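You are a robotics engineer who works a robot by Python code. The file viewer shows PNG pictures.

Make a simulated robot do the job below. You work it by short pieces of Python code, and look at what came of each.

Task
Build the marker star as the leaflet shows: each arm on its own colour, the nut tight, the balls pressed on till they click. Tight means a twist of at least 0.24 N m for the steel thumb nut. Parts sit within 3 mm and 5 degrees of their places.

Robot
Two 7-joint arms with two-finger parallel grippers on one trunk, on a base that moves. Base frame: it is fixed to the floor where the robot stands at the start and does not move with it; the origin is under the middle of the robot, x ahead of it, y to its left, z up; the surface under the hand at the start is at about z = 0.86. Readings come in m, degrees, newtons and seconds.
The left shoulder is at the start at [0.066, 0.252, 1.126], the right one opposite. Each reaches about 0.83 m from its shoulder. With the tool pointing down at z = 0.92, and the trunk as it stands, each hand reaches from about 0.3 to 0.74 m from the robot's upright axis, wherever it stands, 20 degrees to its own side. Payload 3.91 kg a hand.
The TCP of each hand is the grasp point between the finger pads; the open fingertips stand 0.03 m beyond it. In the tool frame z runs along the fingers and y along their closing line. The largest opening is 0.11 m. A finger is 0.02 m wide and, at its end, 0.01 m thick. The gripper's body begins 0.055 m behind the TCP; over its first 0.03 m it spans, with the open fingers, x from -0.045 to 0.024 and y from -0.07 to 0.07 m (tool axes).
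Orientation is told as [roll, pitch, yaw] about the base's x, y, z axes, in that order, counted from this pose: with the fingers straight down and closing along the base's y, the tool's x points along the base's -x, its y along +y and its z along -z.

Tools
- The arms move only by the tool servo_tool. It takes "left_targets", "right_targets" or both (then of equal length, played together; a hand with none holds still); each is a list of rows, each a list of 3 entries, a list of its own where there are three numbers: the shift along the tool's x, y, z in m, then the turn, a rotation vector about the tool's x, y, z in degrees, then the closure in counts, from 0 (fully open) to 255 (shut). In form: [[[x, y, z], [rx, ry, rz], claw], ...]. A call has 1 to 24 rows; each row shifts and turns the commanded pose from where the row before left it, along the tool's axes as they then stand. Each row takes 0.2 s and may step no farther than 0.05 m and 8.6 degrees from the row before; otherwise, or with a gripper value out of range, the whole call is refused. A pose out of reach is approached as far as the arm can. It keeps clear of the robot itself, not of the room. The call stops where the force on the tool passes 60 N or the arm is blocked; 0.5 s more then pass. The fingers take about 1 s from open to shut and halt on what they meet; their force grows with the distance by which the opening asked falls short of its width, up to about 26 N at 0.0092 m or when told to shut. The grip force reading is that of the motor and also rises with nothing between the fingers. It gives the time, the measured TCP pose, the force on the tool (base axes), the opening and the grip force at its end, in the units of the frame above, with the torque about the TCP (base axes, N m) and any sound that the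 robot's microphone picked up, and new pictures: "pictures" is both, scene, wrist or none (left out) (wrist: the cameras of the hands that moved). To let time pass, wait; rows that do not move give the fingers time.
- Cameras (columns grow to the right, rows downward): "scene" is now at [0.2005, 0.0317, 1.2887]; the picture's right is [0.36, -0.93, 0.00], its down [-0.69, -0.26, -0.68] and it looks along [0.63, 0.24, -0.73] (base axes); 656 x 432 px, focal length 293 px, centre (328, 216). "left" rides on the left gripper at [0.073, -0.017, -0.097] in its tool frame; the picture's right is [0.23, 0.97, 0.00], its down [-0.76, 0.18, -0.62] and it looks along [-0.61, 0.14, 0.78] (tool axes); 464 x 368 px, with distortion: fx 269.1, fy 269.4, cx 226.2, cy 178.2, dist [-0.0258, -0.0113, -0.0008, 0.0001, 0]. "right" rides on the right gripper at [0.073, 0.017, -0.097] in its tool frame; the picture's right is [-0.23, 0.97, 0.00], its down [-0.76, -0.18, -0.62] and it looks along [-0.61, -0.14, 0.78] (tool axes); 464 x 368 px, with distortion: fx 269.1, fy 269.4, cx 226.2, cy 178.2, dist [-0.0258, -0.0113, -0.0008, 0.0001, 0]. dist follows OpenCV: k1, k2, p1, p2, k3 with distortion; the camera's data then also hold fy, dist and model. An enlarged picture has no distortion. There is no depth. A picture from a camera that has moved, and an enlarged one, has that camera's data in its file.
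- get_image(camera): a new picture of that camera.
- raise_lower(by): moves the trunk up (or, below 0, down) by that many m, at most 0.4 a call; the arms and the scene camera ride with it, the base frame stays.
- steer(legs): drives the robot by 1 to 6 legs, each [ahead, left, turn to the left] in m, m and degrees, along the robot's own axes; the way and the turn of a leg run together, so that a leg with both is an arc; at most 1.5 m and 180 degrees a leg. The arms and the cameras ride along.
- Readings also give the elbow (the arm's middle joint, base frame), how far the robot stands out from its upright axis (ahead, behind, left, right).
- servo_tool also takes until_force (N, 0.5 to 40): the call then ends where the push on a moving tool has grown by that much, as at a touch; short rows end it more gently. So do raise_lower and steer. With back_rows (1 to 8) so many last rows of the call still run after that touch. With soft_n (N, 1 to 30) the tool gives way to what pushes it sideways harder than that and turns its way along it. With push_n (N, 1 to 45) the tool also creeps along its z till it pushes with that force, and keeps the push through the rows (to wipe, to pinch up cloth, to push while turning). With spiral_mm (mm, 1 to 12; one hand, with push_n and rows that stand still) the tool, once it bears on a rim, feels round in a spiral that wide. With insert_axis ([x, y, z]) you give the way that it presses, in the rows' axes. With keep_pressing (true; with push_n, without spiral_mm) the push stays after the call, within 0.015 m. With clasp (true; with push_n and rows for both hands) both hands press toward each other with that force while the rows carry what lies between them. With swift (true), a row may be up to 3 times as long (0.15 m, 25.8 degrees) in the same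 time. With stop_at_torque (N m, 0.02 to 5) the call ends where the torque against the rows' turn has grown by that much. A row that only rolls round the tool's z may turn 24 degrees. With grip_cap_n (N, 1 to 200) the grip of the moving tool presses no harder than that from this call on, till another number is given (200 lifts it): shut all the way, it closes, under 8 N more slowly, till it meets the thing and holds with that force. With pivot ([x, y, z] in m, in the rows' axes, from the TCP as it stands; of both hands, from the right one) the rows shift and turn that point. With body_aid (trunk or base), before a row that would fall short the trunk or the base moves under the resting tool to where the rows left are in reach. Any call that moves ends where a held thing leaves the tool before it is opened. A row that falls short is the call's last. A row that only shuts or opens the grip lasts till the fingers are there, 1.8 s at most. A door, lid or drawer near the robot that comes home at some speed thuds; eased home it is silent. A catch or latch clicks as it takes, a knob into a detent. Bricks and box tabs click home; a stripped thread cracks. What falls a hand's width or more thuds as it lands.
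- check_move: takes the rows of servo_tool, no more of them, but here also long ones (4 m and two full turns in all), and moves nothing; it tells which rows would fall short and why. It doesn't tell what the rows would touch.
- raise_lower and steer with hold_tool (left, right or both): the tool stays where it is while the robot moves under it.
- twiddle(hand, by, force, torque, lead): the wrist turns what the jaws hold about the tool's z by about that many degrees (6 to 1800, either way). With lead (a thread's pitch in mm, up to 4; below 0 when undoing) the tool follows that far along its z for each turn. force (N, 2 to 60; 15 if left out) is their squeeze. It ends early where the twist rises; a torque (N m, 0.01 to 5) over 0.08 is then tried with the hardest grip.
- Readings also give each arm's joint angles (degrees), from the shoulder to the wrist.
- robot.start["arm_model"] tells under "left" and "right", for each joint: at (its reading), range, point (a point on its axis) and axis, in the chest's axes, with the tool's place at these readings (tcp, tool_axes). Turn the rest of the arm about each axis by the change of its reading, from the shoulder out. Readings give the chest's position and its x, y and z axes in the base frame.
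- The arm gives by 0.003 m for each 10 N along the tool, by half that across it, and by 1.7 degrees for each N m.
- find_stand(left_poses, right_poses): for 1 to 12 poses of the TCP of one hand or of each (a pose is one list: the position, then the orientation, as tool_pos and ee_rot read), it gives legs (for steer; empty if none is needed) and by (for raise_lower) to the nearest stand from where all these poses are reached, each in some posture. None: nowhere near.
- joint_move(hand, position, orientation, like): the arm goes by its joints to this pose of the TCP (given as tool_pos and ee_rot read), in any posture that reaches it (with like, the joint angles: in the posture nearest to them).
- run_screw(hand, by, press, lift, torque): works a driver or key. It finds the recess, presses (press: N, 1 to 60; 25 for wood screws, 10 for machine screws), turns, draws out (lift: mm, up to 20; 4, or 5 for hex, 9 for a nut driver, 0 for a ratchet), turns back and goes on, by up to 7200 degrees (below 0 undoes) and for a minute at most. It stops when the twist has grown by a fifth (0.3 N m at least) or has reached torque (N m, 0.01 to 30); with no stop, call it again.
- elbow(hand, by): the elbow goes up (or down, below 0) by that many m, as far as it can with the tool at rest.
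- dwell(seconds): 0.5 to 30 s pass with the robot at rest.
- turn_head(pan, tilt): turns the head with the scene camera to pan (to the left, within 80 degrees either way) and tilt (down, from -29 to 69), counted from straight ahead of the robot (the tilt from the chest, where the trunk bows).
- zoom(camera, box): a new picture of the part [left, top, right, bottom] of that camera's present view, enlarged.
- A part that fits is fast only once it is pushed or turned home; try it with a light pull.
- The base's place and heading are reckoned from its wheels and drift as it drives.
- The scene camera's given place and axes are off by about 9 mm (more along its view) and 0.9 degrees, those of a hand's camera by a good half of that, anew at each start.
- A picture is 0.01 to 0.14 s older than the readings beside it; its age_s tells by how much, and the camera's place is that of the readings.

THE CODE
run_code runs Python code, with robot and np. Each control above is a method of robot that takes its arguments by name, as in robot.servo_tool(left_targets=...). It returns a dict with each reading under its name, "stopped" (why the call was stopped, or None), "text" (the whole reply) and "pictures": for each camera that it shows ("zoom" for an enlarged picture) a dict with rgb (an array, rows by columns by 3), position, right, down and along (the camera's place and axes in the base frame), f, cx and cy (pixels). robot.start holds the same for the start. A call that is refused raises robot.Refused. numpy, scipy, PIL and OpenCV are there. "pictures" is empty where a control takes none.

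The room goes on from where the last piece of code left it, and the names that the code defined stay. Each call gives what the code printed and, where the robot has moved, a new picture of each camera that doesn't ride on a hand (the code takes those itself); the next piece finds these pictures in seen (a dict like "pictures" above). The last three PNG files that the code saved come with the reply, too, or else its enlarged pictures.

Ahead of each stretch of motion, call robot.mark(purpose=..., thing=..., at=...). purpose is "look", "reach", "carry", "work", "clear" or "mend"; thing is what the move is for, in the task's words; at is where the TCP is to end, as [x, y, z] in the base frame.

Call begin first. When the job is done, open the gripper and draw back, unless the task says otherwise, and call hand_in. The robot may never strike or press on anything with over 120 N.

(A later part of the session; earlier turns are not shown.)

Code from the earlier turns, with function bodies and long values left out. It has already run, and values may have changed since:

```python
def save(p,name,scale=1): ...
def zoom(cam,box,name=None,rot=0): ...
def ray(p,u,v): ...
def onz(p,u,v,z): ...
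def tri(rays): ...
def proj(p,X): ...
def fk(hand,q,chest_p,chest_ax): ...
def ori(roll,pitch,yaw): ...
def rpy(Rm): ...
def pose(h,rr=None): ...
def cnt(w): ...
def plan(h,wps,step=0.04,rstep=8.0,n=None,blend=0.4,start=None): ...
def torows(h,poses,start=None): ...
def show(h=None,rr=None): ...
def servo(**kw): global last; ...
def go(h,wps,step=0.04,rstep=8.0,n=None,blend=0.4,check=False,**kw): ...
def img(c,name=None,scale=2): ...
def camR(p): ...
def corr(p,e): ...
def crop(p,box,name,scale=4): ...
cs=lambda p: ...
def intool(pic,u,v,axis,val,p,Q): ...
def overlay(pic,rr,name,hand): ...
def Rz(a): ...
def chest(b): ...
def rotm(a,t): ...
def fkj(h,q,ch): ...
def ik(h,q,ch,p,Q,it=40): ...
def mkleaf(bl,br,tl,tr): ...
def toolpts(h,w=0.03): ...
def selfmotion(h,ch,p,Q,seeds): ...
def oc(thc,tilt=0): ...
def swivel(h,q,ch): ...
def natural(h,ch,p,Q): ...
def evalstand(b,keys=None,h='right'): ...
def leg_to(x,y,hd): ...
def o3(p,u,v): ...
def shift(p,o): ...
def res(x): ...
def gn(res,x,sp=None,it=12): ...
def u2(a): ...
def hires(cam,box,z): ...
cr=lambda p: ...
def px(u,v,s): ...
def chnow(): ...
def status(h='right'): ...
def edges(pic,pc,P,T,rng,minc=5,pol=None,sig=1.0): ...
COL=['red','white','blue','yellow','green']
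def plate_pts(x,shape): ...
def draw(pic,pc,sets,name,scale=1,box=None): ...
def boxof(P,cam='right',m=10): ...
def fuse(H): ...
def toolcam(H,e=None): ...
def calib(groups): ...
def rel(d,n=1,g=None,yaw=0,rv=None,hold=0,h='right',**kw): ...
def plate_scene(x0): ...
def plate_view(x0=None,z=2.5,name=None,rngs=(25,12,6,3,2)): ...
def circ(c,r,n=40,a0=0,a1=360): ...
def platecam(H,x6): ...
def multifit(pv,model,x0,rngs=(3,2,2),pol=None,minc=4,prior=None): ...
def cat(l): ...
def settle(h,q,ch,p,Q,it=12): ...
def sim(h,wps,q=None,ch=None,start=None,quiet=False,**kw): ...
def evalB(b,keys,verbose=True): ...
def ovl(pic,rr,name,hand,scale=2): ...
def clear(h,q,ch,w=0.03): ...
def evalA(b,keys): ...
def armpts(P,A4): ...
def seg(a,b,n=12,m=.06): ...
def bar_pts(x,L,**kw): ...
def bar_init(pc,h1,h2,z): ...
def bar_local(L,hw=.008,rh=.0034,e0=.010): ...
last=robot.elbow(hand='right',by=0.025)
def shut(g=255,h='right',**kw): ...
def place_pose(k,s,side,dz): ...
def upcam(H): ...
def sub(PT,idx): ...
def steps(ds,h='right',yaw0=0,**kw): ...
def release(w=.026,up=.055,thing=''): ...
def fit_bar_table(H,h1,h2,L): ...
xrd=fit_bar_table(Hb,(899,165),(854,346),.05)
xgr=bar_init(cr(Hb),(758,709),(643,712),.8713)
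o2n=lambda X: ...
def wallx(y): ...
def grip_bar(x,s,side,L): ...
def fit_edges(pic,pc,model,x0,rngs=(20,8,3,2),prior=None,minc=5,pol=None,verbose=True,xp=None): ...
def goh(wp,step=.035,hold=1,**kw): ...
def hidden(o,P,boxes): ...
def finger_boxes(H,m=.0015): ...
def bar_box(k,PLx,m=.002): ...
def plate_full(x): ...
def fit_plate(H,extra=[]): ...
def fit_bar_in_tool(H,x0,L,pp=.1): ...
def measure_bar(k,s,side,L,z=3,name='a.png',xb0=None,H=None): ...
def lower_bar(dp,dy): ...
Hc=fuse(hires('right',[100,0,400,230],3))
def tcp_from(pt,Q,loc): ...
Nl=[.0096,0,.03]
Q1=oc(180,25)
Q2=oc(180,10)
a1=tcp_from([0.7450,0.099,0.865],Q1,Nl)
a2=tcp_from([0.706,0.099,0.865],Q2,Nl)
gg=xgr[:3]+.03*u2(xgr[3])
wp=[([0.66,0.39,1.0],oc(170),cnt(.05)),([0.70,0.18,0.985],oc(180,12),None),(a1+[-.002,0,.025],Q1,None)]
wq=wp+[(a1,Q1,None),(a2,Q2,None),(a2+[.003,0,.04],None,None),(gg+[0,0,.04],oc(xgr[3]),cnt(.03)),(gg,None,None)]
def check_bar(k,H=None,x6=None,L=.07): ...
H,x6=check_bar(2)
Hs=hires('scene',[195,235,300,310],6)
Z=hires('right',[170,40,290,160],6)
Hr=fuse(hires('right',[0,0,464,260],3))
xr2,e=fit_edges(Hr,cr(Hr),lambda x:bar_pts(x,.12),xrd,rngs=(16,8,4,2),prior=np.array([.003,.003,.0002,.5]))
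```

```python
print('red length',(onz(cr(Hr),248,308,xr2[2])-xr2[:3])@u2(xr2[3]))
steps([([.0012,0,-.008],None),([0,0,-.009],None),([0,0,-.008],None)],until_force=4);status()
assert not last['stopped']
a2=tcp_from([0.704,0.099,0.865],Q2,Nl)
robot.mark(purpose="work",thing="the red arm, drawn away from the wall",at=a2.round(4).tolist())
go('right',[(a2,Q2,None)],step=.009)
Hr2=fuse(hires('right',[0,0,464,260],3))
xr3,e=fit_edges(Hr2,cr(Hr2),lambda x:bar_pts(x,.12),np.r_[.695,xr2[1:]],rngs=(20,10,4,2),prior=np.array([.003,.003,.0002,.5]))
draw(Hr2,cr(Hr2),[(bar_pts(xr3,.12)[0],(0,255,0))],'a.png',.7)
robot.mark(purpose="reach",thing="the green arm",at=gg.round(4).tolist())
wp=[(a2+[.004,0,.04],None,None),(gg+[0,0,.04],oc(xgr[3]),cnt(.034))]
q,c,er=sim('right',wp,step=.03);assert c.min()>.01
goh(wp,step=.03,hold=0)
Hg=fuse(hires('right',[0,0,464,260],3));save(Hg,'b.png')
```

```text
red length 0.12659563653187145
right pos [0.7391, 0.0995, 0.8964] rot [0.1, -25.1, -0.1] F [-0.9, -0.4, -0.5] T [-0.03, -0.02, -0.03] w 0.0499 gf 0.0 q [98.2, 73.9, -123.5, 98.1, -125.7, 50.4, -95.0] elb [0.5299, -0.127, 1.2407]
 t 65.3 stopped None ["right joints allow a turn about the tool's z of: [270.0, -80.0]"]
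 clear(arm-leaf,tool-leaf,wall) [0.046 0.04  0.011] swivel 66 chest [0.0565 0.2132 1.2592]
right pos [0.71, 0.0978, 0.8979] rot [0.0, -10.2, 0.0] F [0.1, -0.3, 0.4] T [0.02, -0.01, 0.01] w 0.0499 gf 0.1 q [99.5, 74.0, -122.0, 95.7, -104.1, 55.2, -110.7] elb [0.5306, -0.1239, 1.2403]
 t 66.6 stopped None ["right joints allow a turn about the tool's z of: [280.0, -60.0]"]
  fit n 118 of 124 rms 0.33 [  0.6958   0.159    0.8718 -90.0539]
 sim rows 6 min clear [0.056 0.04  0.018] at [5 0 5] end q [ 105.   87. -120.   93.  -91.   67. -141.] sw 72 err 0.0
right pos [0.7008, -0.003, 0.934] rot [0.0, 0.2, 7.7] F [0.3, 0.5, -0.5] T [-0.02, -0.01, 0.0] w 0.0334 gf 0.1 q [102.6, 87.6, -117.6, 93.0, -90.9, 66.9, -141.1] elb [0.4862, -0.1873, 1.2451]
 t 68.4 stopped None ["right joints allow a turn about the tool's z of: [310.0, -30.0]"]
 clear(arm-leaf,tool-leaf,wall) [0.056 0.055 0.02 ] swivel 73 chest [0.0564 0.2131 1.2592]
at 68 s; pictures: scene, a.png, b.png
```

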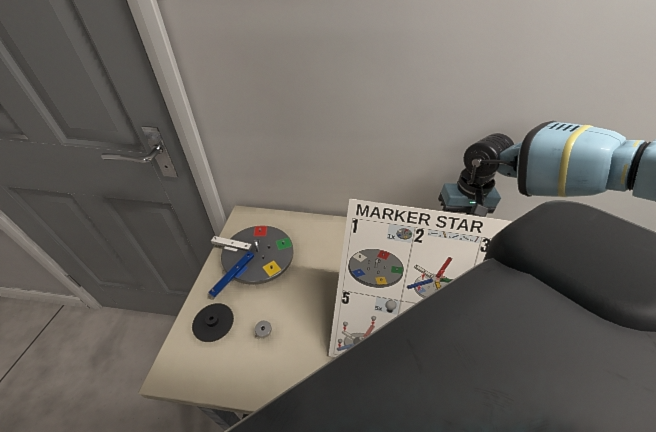

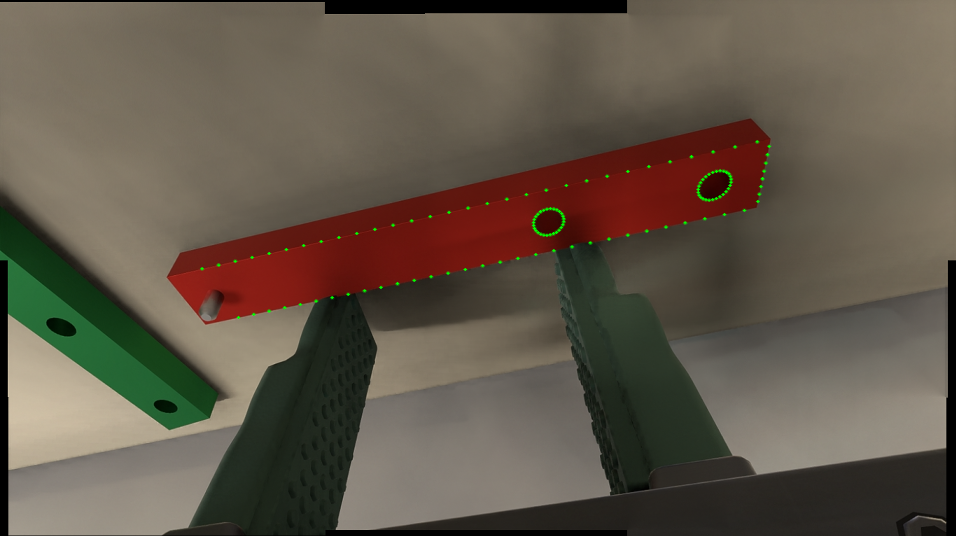

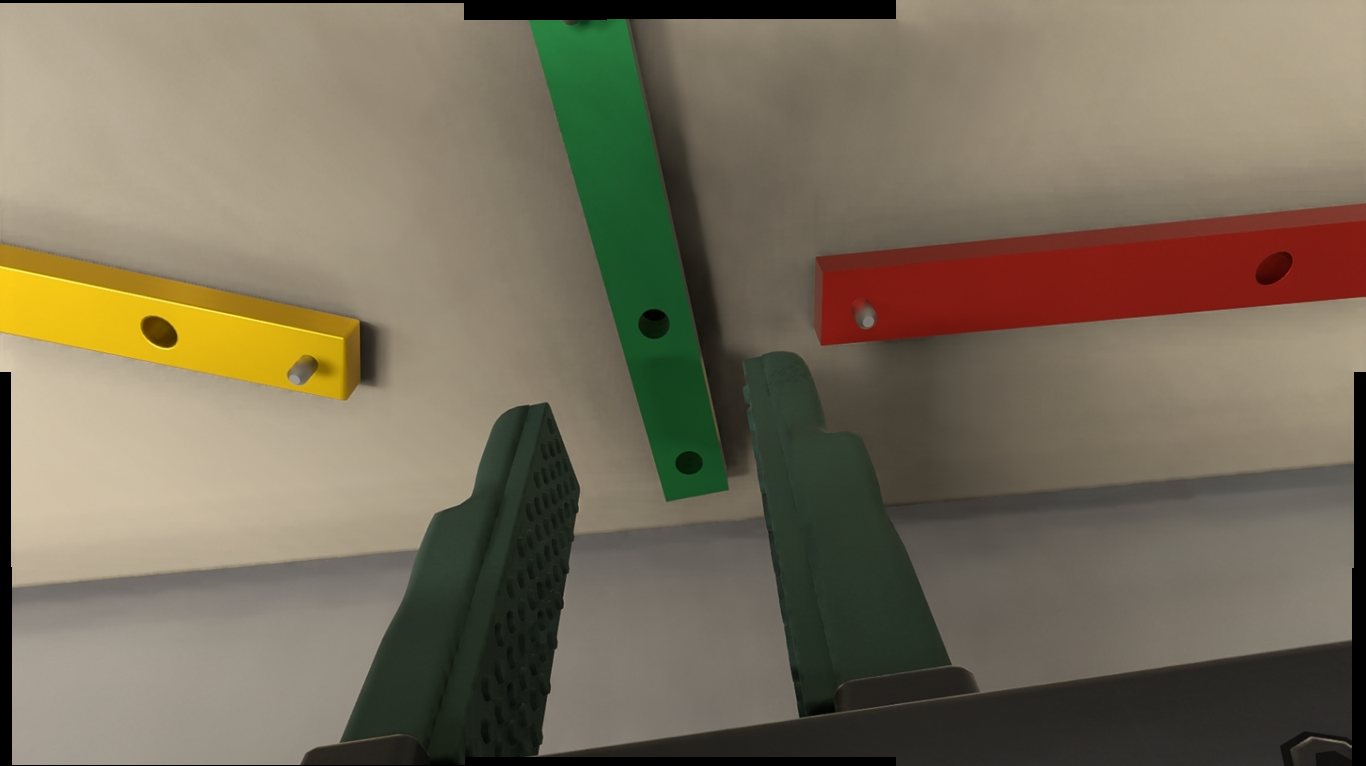

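```python
xg=fit_bar_table(Hg,(689,462),(654,324),.08)
yh2=onz(cr(Hg),159,332,.8713);yt=onz(cr(Hg),298,378,.8793);print('yellow',yh2,yt)
xb=grip_bar(xg,.027,1,.08)
assert abs(xb[1])<.003 and abs(xb[2]+.022)<.002
shut()
pp,Qp=place_pose(4,-xb[0],1,.0135)
robot.mark(purpose="carry",thing="the green arm",at=(pp-[0,0,.0135]).round(4).tolist())
p,Q=pose('right')
wp=[(p+[-0.005,0.005,.08],oc(175),None),([0.655,0.24,1.0],oc(85),None),([0.605,0.39,1.0],oc(0),None),([pp[0],pp[1],.975],oc(-55),None),(pp,Qp,None)]
q,c,er=sim('right',wp,step=.035);assert c.min()>0.012 and er<.001
goh(wp)
xbg=np.r_[xb[0],-.0002,xb[2],0,0]
dp,dy,xb,x6,H,ep=measure_bar(4,.027,1,.08,xb0=xbg)
```

```text
spacing 0.03584661538866612
  fit n 107 of 124 rms 0.31 [   0.7308    0.0014    0.8713 -172.4417]
yellow [ 0.6866 -0.1097  0.8713] [ 0.6965 -0.0794  0.8793]
 sim rows 4 min clear [0.05  0.052 0.016] at [3 3 2] end q [  98.   84. -121.   89.  -89.   59. -142.] sw 66 err 0.0001
right pos [0.7037, -0.002, 0.8921] rot [-0.1, -0.2, 7.5] F [-0.1, 0.0, 0.0] T [-0.01, 0.03, -0.02] w 0.0283 gf 0.1 q [97.1, 83.8, -119.8, 89.1, -89.8, 59.0, -141.4] elb [0.5006, -0.1717, 1.2401]
 t 69.6 stopped None ["right joints allow a turn about the tool's z of: [310.0, -30.0]"]
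 clear(arm-leaf,tool-leaf,wall) [0.049 0.051 0.017] swivel 66 chest [0.0566 0.2132 1.2592]
  bar in tool [-0.0265  0.0001 -0.0216 -0.0145  0.0911] n 94 of 94 rms 0.41
right pos [0.7037, -0.002, 0.892] rot [-0.1, -0.1, 7.5] F [0.8, 0.1, 0.2] T [-0.01, -0.03, -0.02] w 0.0152 gf 26.2 q [97.1, 83.7, -119.8, 89.0, -89.7, 59.0, -141.4] elb [0.5006, -0.1717, 1.2401]
 t 70.1 stopped None ["right joints allow a turn about the tool's z of: [310.0, -30.0]"]
 sim rows 34 min clear [0.039 0.052 0.016] at [33 16  5] end q [  95.   28. -112.   72.  -85.   67.  145.] sw 72 err 0.0002
right pos [0.6146, 0.4137, 0.9218] rot [0.1, 0.0, 119.8] F [-0.5, 0.1, -0.7] T [0.01, 0.04, -0.02] w 0.0152 gf 26.3 q [96.0, 27.7, -113.9, 71.7, -83.6, 65.9, 144.0] elb [0.5548, 0.1349, 1.2355]
 t 78.1 stopped None ["right joints allow a turn about the tool's z of: [30.0, -310.0]"]
 clear(arm-leaf,tool-leaf,wall) [0.04  0.133 0.089] swivel 70 chest [0.0572 0.2117 1.2588]
  bar in tool [-0.0265 -0.0002 -0.0212  0.1099  0.086 ] n 75 of 76 rms 0.28
  fit n 130 of 136 rms 0.25 [ 0.5856  0.4598  0.8777 11.6625  0.0407  0.1908]
  pin-hole mm [-1.5  -1.16 -4.83] [-1.67 -1.26 -4.85] dp [-1.62 -1.23 -4.84] dyaw -0.31
at 78 s; pictures: scene, b.png, a.png
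```

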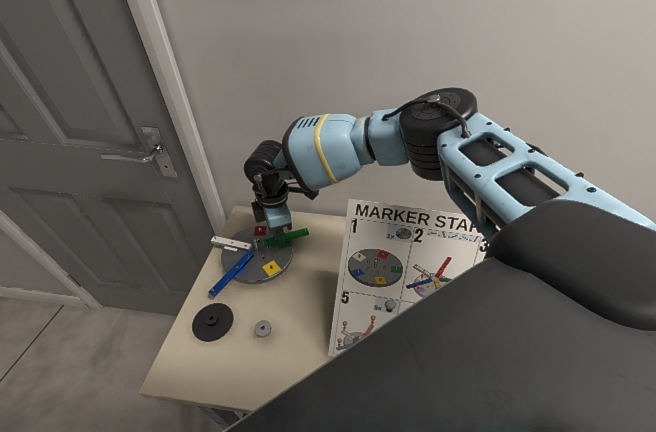

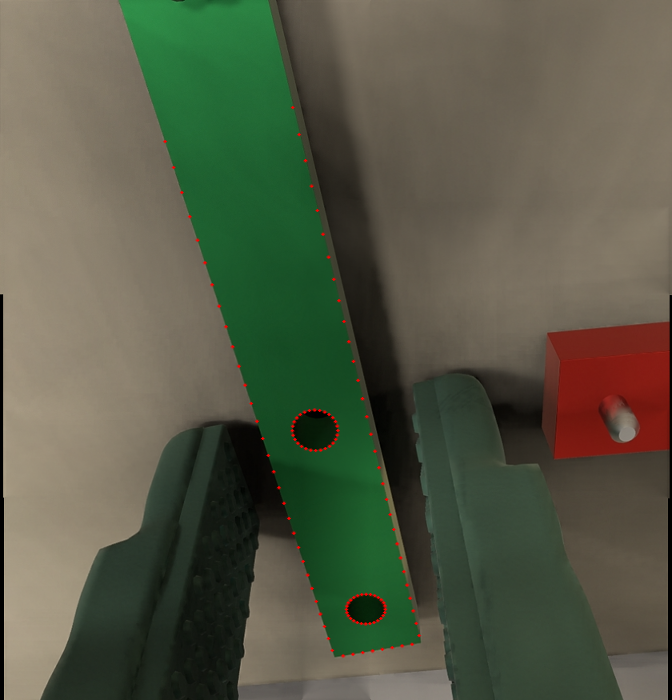

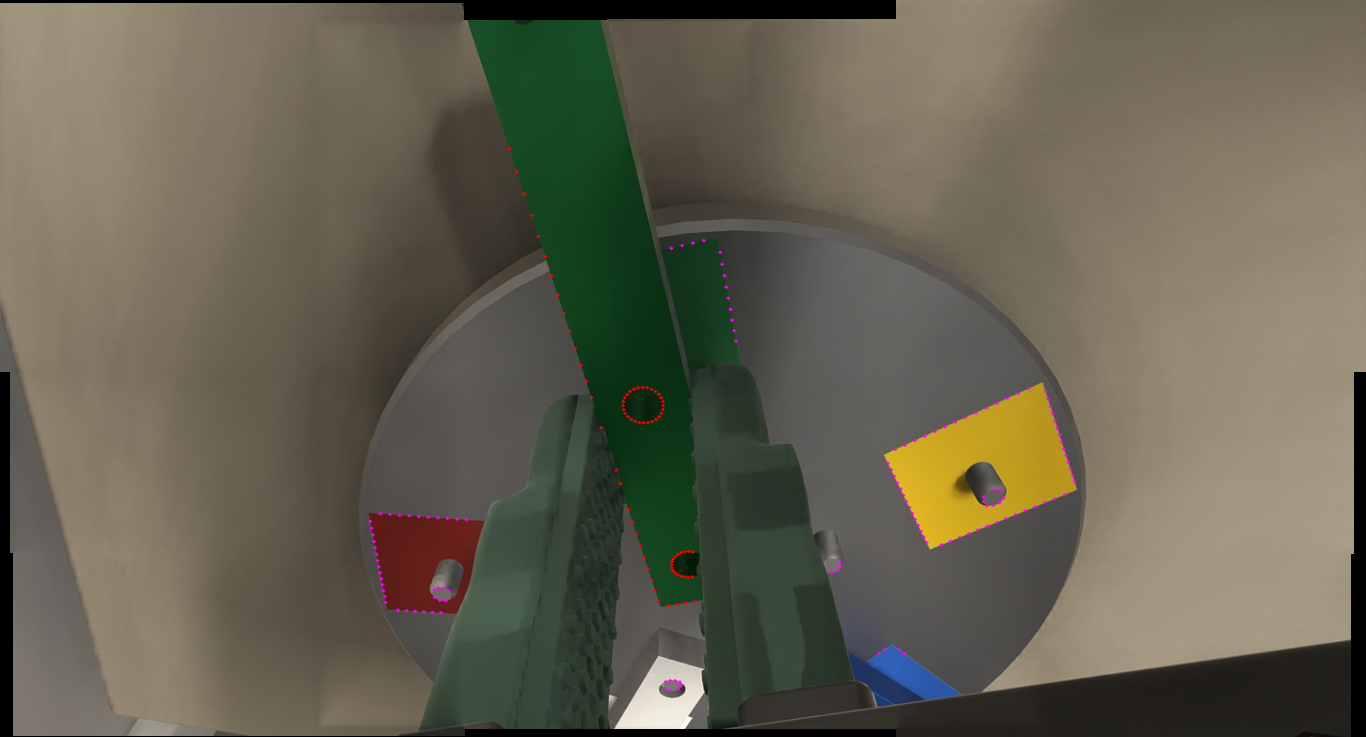

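```python
def lower_bar(dp,dy):
    tot=-dp[2]+.008+.0025;n=int(np.ceil((tot-.001)/.0025))
    steps([([dp[0],dp[1],-.001],None)]+[([0,0,-(tot-.001)/n],None)]*n,yaw0=dy*.8,until_force=6)
lower_bar(dp,dy);status()
dp,dy,xb,x6,H,ep=measure_bar(4,.027,1,.08,xb0=xbg)
```

```text
right pos [0.6129, 0.4136, 0.9083] rot [0.0, -0.1, 119.4] F [-0.1, -1.4, 3.9] T [0.09, 0.04, 0.02] w 0.0152 gf 25.6 q [94.6, 27.5, -114.1, 71.1, -84.2, 64.7, 144.5] elb [0.5542, 0.1405, 1.225]
 t 79.7 stopped None ["right joints allow a turn about the tool's z of: [30.0, -310.0]"]
 clear(arm-leaf,tool-leaf,wall) [0.034 0.132 0.09 ] swivel 70 chest [0.0569 0.2114 1.2589]
  bar in tool [-0.0264 -0.0014 -0.0211  0.1198  0.0569] n 19 of 77 rms 0.42
  fit n 122 of 125 rms 0.23 [ 0.5861  0.4605  0.8775 11.6275  0.1461  0.1786]
  pin-hole mm [1.18 0.83 8.4 ] [1.25 0.87 8.37] dp [1.23 0.87 8.38] dyaw 0.14
at 80 s; pictures: scene, a.png
```

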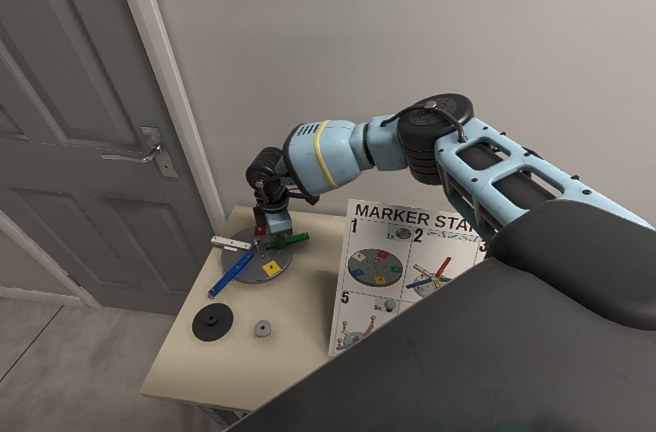

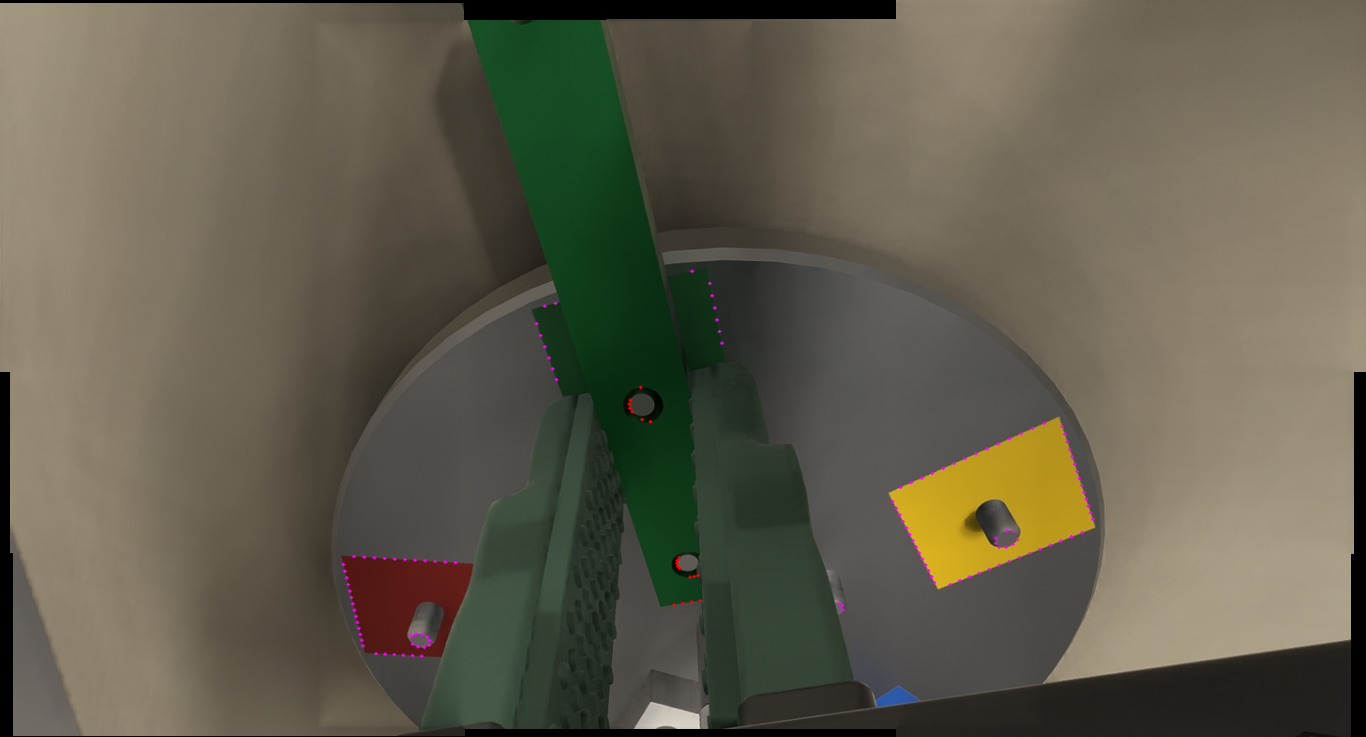

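```python
release(thing="the green arm",up=.06);status();placed=[1,2,4]
xy=np.r_[yh2-.036*u2(72),72.]
gy=xy[:3]+.018*u2(72);gy[2]=.8933
wp=[([0.645,0.28,1.0],oc(-95),cnt(.034)),([0.675,-0.09,1.0],oc(-108),None),(gy+[0,0,.05],oc(-108),None)]
sim('right',wp);sim('right',wp+[(gy,None,None)]);go('right',wp+[(gy,None,None)],check=True)
```

```text
right pos [0.6125, 0.414, 0.9674] rot [0.0, 0.0, 119.4] F [0.1, -0.2, 0.0] T [0.0, 0.02, 0.0] w 0.0263 gf 0.0 q [100.4, 29.9, -112.3, 75.9, -82.5, 70.0, 145.8] elb [0.5583, 0.1263, 1.2581]
 t 81.6 stopped None ["right joints allow a turn about the tool's z of: [30.0, -310.0]"]
 clear(arm-leaf,tool-leaf,wall) [0.062 0.115 0.09 ] swivel 72 chest [0.0571 0.2117 1.2588]
 sim rows 17 min clear [0.023 0.059 0.027] at [15  4 16] end q [ 118.  105. -125.   92.  -96.   75.  138.] sw 82 err 0.0002
 sim rows 18 min clear [0.021 0.059 0.027] at [17  4 16] end q [ 103.   99. -125.   88.  -90.   60.  138.] sw 67 err 0.0002
18 every row is in reach
at 82 s; pictures: scene
```

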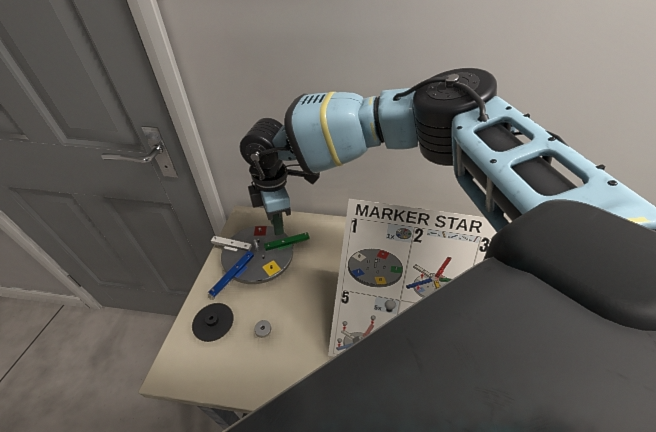

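```python
robot.mark(purpose="reach",thing="the yellow arm",at=gy.round(4).tolist())
wp=[([0.645,0.28,0.995],oc(-95),cnt(.034)),([0.672,-0.04,0.985],oc(-106),None)]
goh(wp,step=.04,hold=0)
wp=[(gy+[0,0,.05],oc(-108),None)]
q,c,er=sim('right',wp+[(gy,None,None)]);assert c.min()>.015
Hy0=fuse(hires('right',[0,0,464,260],3))
goh(wp,hold=0)
Hy=fuse(hires('right',[0,0,464,260],3));save(Hy0,'a.png');save(Hy,'b.png')
```

```text
right pos [0.6719, -0.0398, 0.9851] rot [0.0, -0.2, 73.9] F [-0.3, -0.6, 0.3] T [0.02, 0.02, -0.03] w 0.0355 gf 0.0 q [115.1, 99.8, -118.1, 102.5, -95.3, 79.4, 151.0] elb [0.4375, -0.2326, 1.234]
 t 85.4 stopped None ["right joints allow a turn about the tool's z of: [20.0, -320.0]"]
 clear(arm-leaf,tool-leaf,wall) [0.044 0.081 0.036] swivel 85 chest [0.0571 0.2131 1.2602]
 sim rows 5 min clear [0.022 0.085 0.027] at [4 0 4] end q [ 103.   99. -125.   88.  -89.   60.  138.] sw 67 err 0.0001
right pos [0.6796, -0.1259, 0.9407] rot [0.0, 0.4, 72.1] F [-0.6, 0.2, 0.7] T [-0.02, -0.02, 0.04] w 0.0355 gf 0.1 q [114.3, 104.8, -122.6, 92.1, -95.1, 73.4, 138.0] elb [0.4126, -0.2467, 1.2247]
 t 86.7 stopped None ["right joints allow a turn about the tool's z of: [30.0, -310.0]"]
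 clear(arm-leaf,tool-leaf,wall) [0.025 0.093 0.028] swivel 80 chest [0.0573 0.2133 1.26  ]
at 87 s; pictures: scene, a.png, b.png
```

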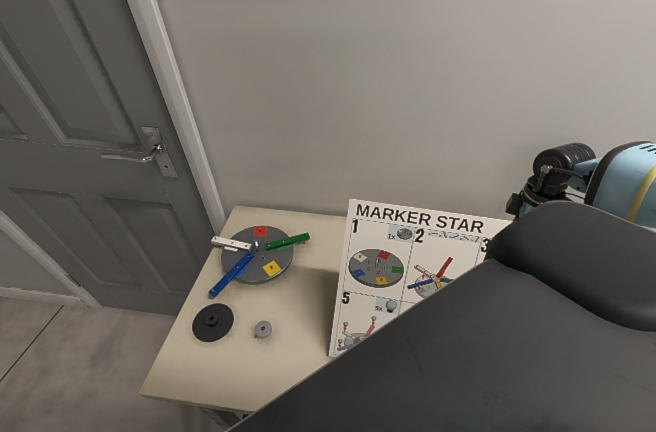

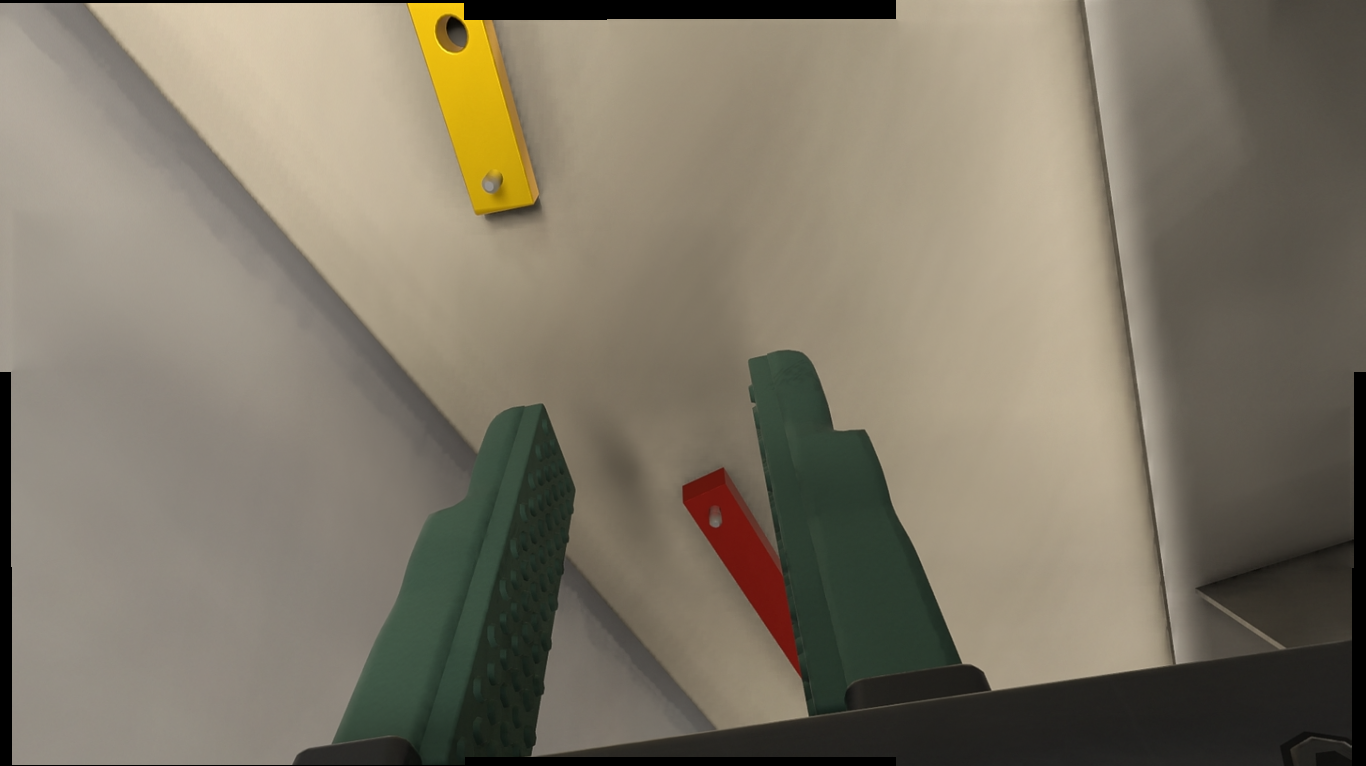

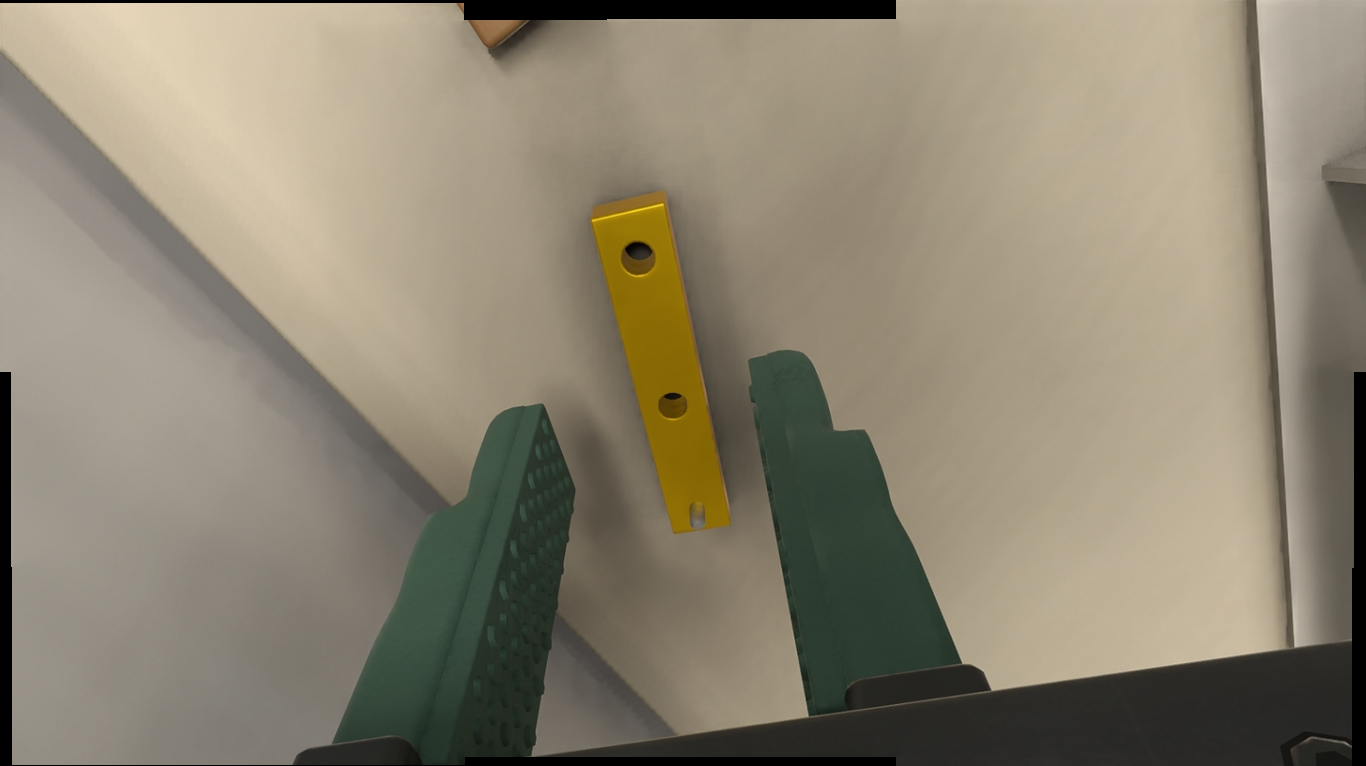

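```python
x0=bar_init(cr(Hy),(638,258),(673,406),.8713)
xy,e=fit_edges(Hy,cr(Hy),lambda x:sub(bar_pts(x[:4],.07,rh=x[4]),np.r_[0:86]),np.r_[x0,.0035],rngs=(4,2,2),prior=np.array([.003,.003,.0005,2,.0003]),minc=2)
RHy=xy[4];xy=xy[:4]
last=robot.elbow(hand='right',by=0.025);show('right');status()
xb=grip_bar(xy,.018,-1,.07)
H=fuse(hires('right',[120,20,330,240],5))
xb2,e=fit_edges(H,upcam(H),lambda x:sub(bar_pts(x[:4],.07,rh=x[4],hw=x[5]),np.r_[0:86]),np.r_[xb[:4],RHy,.008],rngs=(5,3,2),minc=2)
draw(H,upcam(H),[(e[0][e[2]],(255,0,0))],'a.png');print(H['tool'][0])
```

```text
spacing 0.03601573823994697
  fit n 86 of 86 rms 0.29 [ 0.6742 -0.144   0.87   71.1933  0.0035]
right pos [0.6795, -0.1257, 0.9411] rot [0.0, 0.3, 72.1] F [0.5, 0.2, 0.2] T [-0.01, 0.0, -0.02] w 0.0355 gf 0.1 q [99.1, 102.9, -112.2, 92.2, -91.3, 68.9, 138.4] elb [0.42, -0.2448, 1.2458]
 t 87.8 stopped None []
 clear(arm-leaf,tool-leaf,wall) [0.034 0.093 0.029] swivel 74 chest [0.0569 0.2129 1.2604]
 sim rows 4 min clear [0.023 0.086 0.028] at [3 3 2] end q [  97.   98. -120.   88.  -88.   58.  139.] sw 65 err 0.0002
right pos [0.6811, -0.1293, 0.8919] rot [0.3, -0.1, 71.4] F [0.0, -0.6, 0.2] T [-0.03, 0.0, 0.0] w 0.0294 gf 0.1 q [95.2, 98.4, -118.7, 87.4, -87.5, 58.6, 137.7] elb [0.4384, -0.2317, 1.2417]
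 t 88.8 stopped None ["right joints allow a turn about the tool's z of: [30.0, -310.0]"]
 clear(arm-leaf,tool-leaf,wall) [0.025 0.087 0.027] swivel 65 chest [0.057  0.2129 1.2604]
  bar in tool [  0.0168  -0.0007  -0.0225 179.8275   0.1114] n 73 of 94 rms 0.53
  fit n 78 of 86 rms 0.39 [  0.0169  -0.0006  -0.0225 179.8915   0.0035   0.008 ]
[ 0.6812 -0.1285  0.8923]
at 89 s; pictures: scene, b.png, a.png
```

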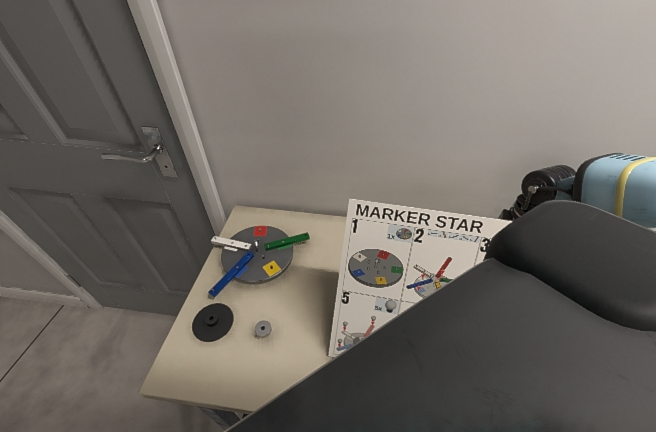

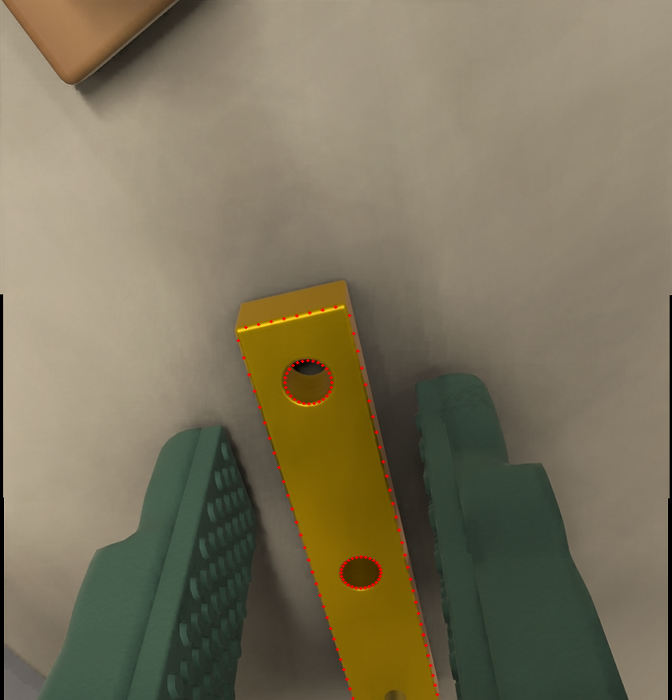

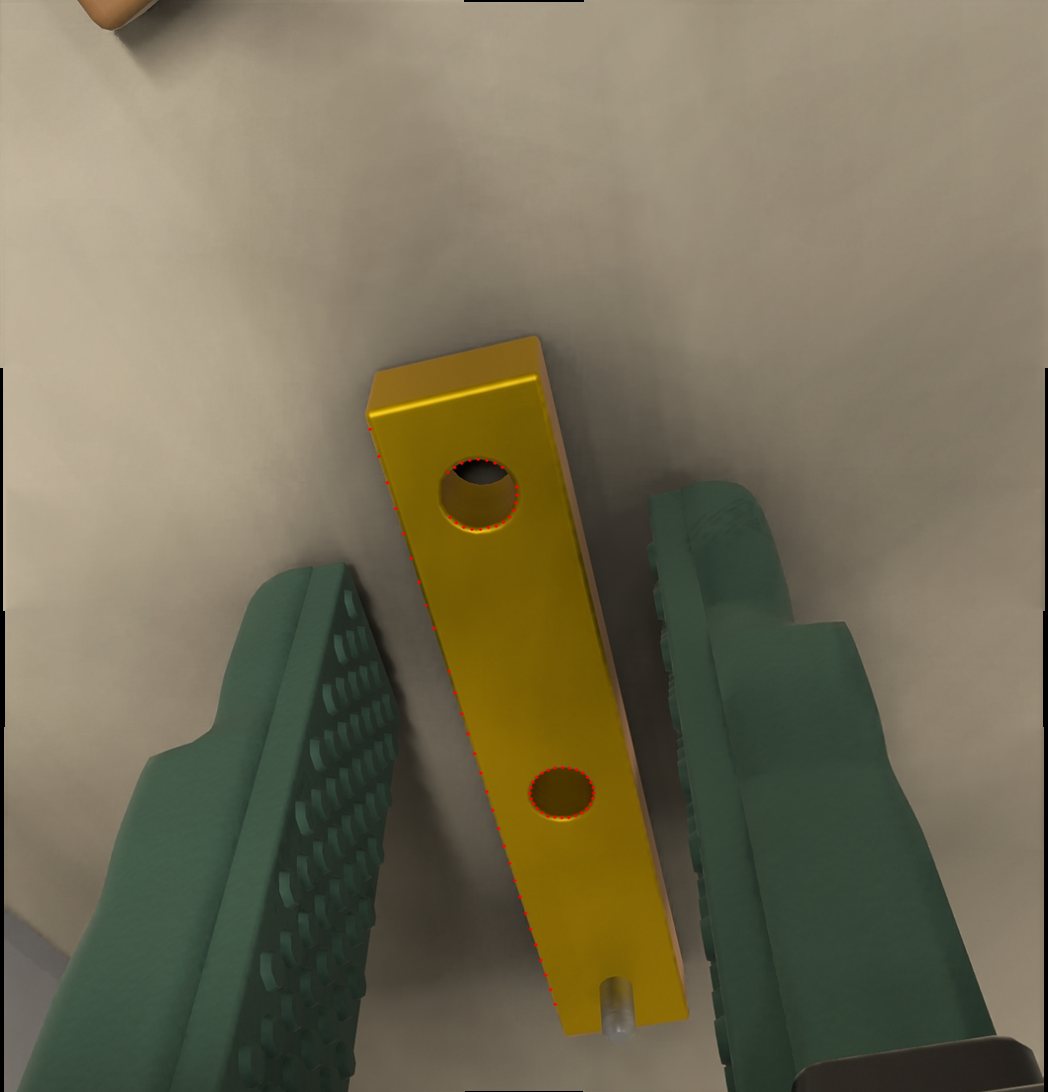

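```python
shut()
pp,Qp=place_pose(3,.0169,-1,.0135)
robot.mark(purpose="carry",thing="the yellow arm",at=(pp-[0,0,.0135]).round(4).tolist())
p,Q=pose('right')
wp=[(p+[-0.005,0.01,.08],oc(-105),None),([0.655,0.22,1.0],oc(-80),None),([0.60,0.37,1.0],oc(-10),None),([pp[0],pp[1],.98],oc(44),None),(pp,Qp,None)]
q,c,er=sim('right',wp,step=.035)
if c.min()>0.015 and er<.001:
    goh(wp)
    xby=np.r_[.0169,-.0002,-.0224,180,0]
    dp,dy,xb,x6,H,ep=measure_bar(3,.017,-1,.07,xb0=xby)
```

```text
right pos [0.6804, -0.1303, 0.8942] rot [0.3, -0.1, 71.4] F [0.4, 0.6, -0.1] T [-0.04, 0.01, 0.02] w 0.0151 gf 25.7 q [95.2, 98.4, -118.7, 87.2, -87.5, 58.6, 137.5] elb [0.4384, -0.2317, 1.2417]
 t 89.6 stopped None ["right joints allow a turn about the tool's z of: [30.0, -310.0]"]
 sim rows 31 min clear [0.012 0.051 0.029] at [30 16  0] end q [  90.   28. -103.   81.  -95.   73.   47.] sw 81 err 0.0002
at 90 s; pictures: scene
```

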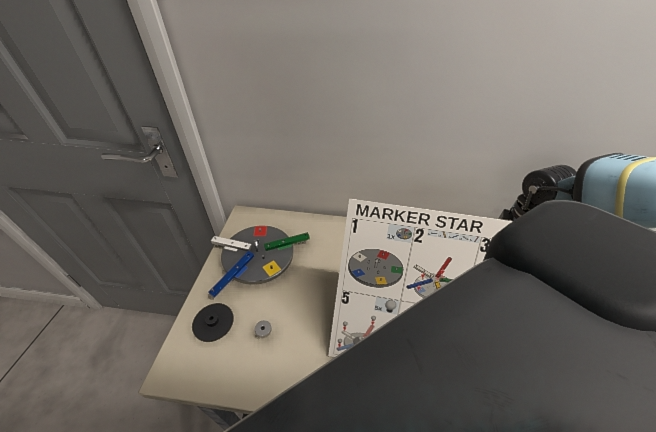

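```python
def elbow_up(j3=-127):
    q=np.array(last['right_joint angles']);ch=chnow();P,t,Rt,J=fkj('right',q,ch)
    qs=np.array(selfmotion('right',ch,t,Rt,[q]));zs=np.array([fkj('right',x,ch)[0][3][2] for x in qs]);o=np.argsort(qs[:,2])
    by=float(np.interp(j3,qs[o,2],zs[o])-P[3][2]);print('elbow by',round(by,3))
    if by>0.008:
        global_last(robot.elbow(hand='right',by=round(by,3)));show('right');status()
def global_last(r):
    global last
    last=r
wp=[(p+[-0.005,0.01,.08],oc(-105),None),([0.655,0.22,1.0],oc(-80),None),([0.60,0.37,1.0],oc(-10),None),([pp[0],pp[1],.97],Qp,None)]
q,c,er=sim('right',wp,step=.035);assert c.min()>0.018 and er<.001
goh(wp,hold=0)
elbow_up()
wp=[(pp,Qp,None)]
q,c,er=sim('right',wp+[(pp-[0,0,.014],None,None)],step=.035);assert c.min()>0.015 and er<.001
goh(wp,step=.025)
xby=np.r_[.0169,-.0002,-.0224,180,0]
dp,dy,xb,x6,H,ep=measure_bar(3,.017,-1,.07,xb0=xby)
```

```text
sim rows 30 min clear [0.027 0.051 0.029] at [ 0 16  0] end q [  94.   30. -101.   84.  -92.   77.   48.] sw 82 err 0.0002
right pos [0.5587, 0.4311, 0.9687] rot [0.3, -0.1, -132.4] F [-0.5, 0.6, -0.4] T [-0.01, 0.04, -0.02] w 0.015 gf 26.2 q [94.8, 29.0, -102.6, 82.9, -91.2, 76.0, 47.7] elb [0.555, 0.1313, 1.2313]
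 t 96.5 stopped None ["right joints allow a turn about the tool's z of: [120.0, -220.0]"]
 clear(arm-leaf,tool-leaf,wall) [0.039 0.124 0.102] swivel 81 chest [0.0563 0.2127 1.2607]
elbow by 0.069
right pos [0.5585, 0.4308, 0.9671] rot [0.3, 0.0, -132.6] F [1.5, 0.5, -1.2] T [0.04, -0.03, 0.02] w 0.015 gf 26.1 q [109.4, 23.1, -126.3, 83.2, -74.1, 60.7, 46.0] elb [0.5458, 0.1583, 1.3005]
 t 97.7 stopped None []
 clear(arm-leaf,tool-leaf,wall) [0.072 0.123 0.103] swivel 58 chest [0.0564 0.2132 1.2604]
 sim rows 3 min clear [0.032 0.127 0.103] at [2 0 0] end q [ 101.   22. -125.   80.  -80.   58.   46.] sw 60 err 0.0002
right pos [0.555, 0.4305, 0.9233] rot [-0.1, 0.3, -132.1] F [0.3, -1.0, -1.0] T [0.03, 0.02, 0.01] w 0.015 gf 26.0 q [102.9, 23.1, -124.5, 81.3, -79.4, 58.6, 46.7] elb [0.5443, 0.1611, 1.2684]
 t 98.9 stopped None ["right joints allow a turn about the tool's z of: [130.0, -220.0]"]
 clear(arm-leaf,tool-leaf,wall) [0.039 0.127 0.107] swivel 61 chest [0.0563 0.213  1.2606]
  bar in tool [  0.0159  -0.0002  -0.0227 180.3931   0.094 ] n 64 of 78 rms 0.4
  fit n 115 of 250 rms 0.27 [ 0.5864  0.4621  0.8769 11.6344 -0.0925  0.0229]
  pin-hole mm [ 1.25 -0.05 -5.32] [ 0.91  0.26 -5.05] dp [ 1.1   0.09 -5.19] dyaw -0.73
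at 99 s; pictures: scene, a.png
```

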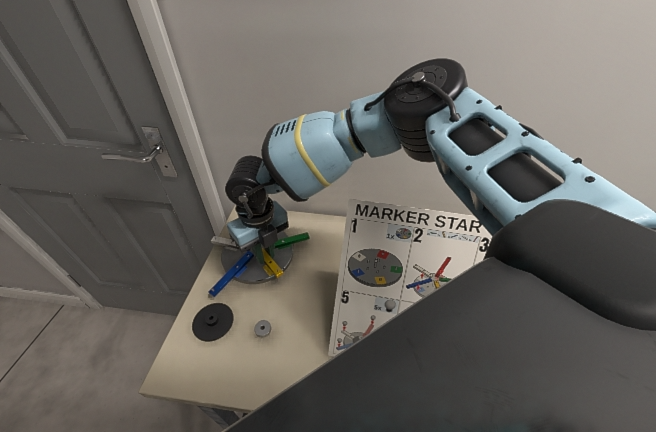

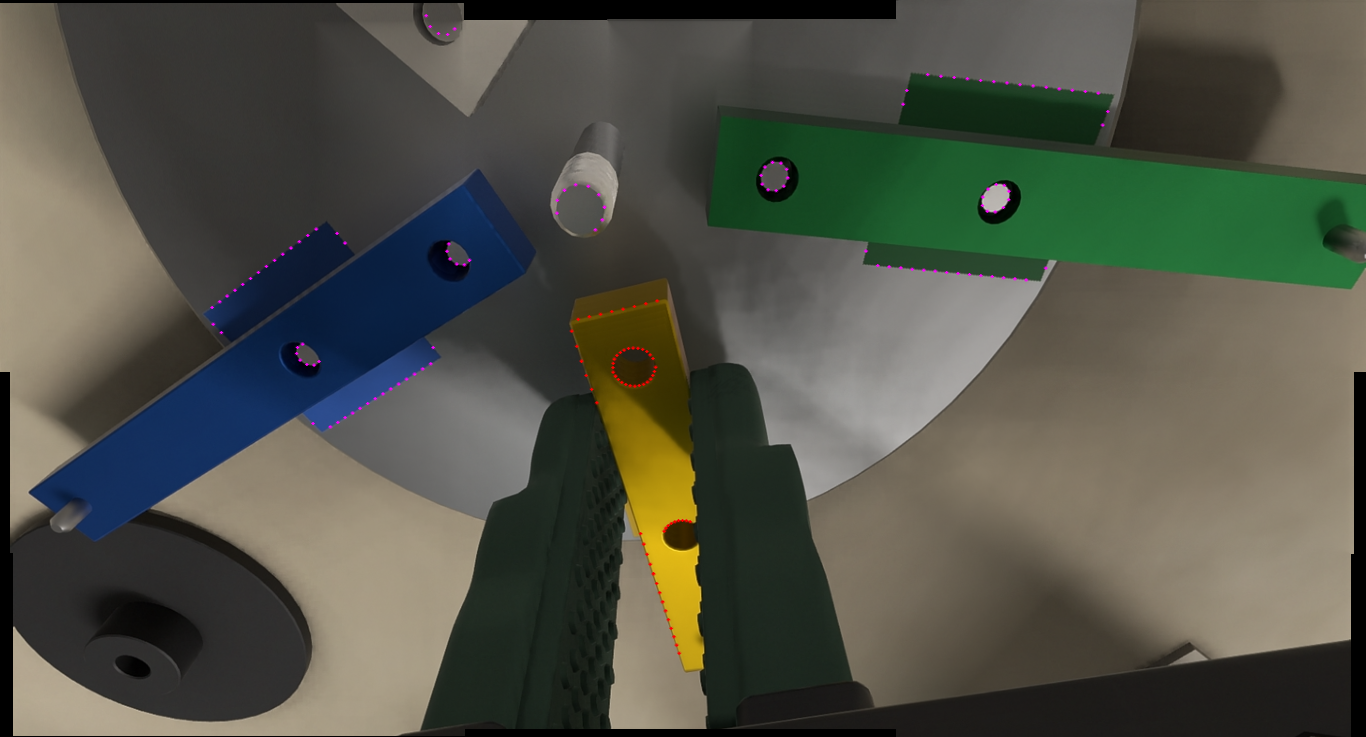

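```python
lower_bar(dp+[0.00005,-0.00005,0],-0.55);status()
H=fuse(hires('right',[0,0,464,250],3));x6,ep=fit_plate(H);print('TCP over plate',H['tool'][0][2]-x6[2]);save(H,'a.png')
```

```text
right pos [0.5562, 0.4301, 0.9093] rot [0.0, 0.1, -132.5] F [-0.7, -0.5, 4.8] T [-0.13, 0.11, 0.02] w 0.015 gf 26.2 q [101.1, 22.4, -124.6, 79.3, -79.6, 57.9, 46.4] elb [0.5444, 0.1668, 1.261]
 t 100.7 stopped None ["right joints allow a turn about the tool's z of: [130.0, -220.0]"]
 clear(arm-leaf,tool-leaf,wall) [0.032 0.129 0.105] swivel 61 chest [0.0559 0.2126 1.2607]
  fit n 125 of 271 rms 0.25 [ 0.5851  0.4617  0.8774 11.6332 -0.0571 -0.002 ]
TCP over plate 0.03207731672599967
at 101 s; pictures: scene, a.png
```

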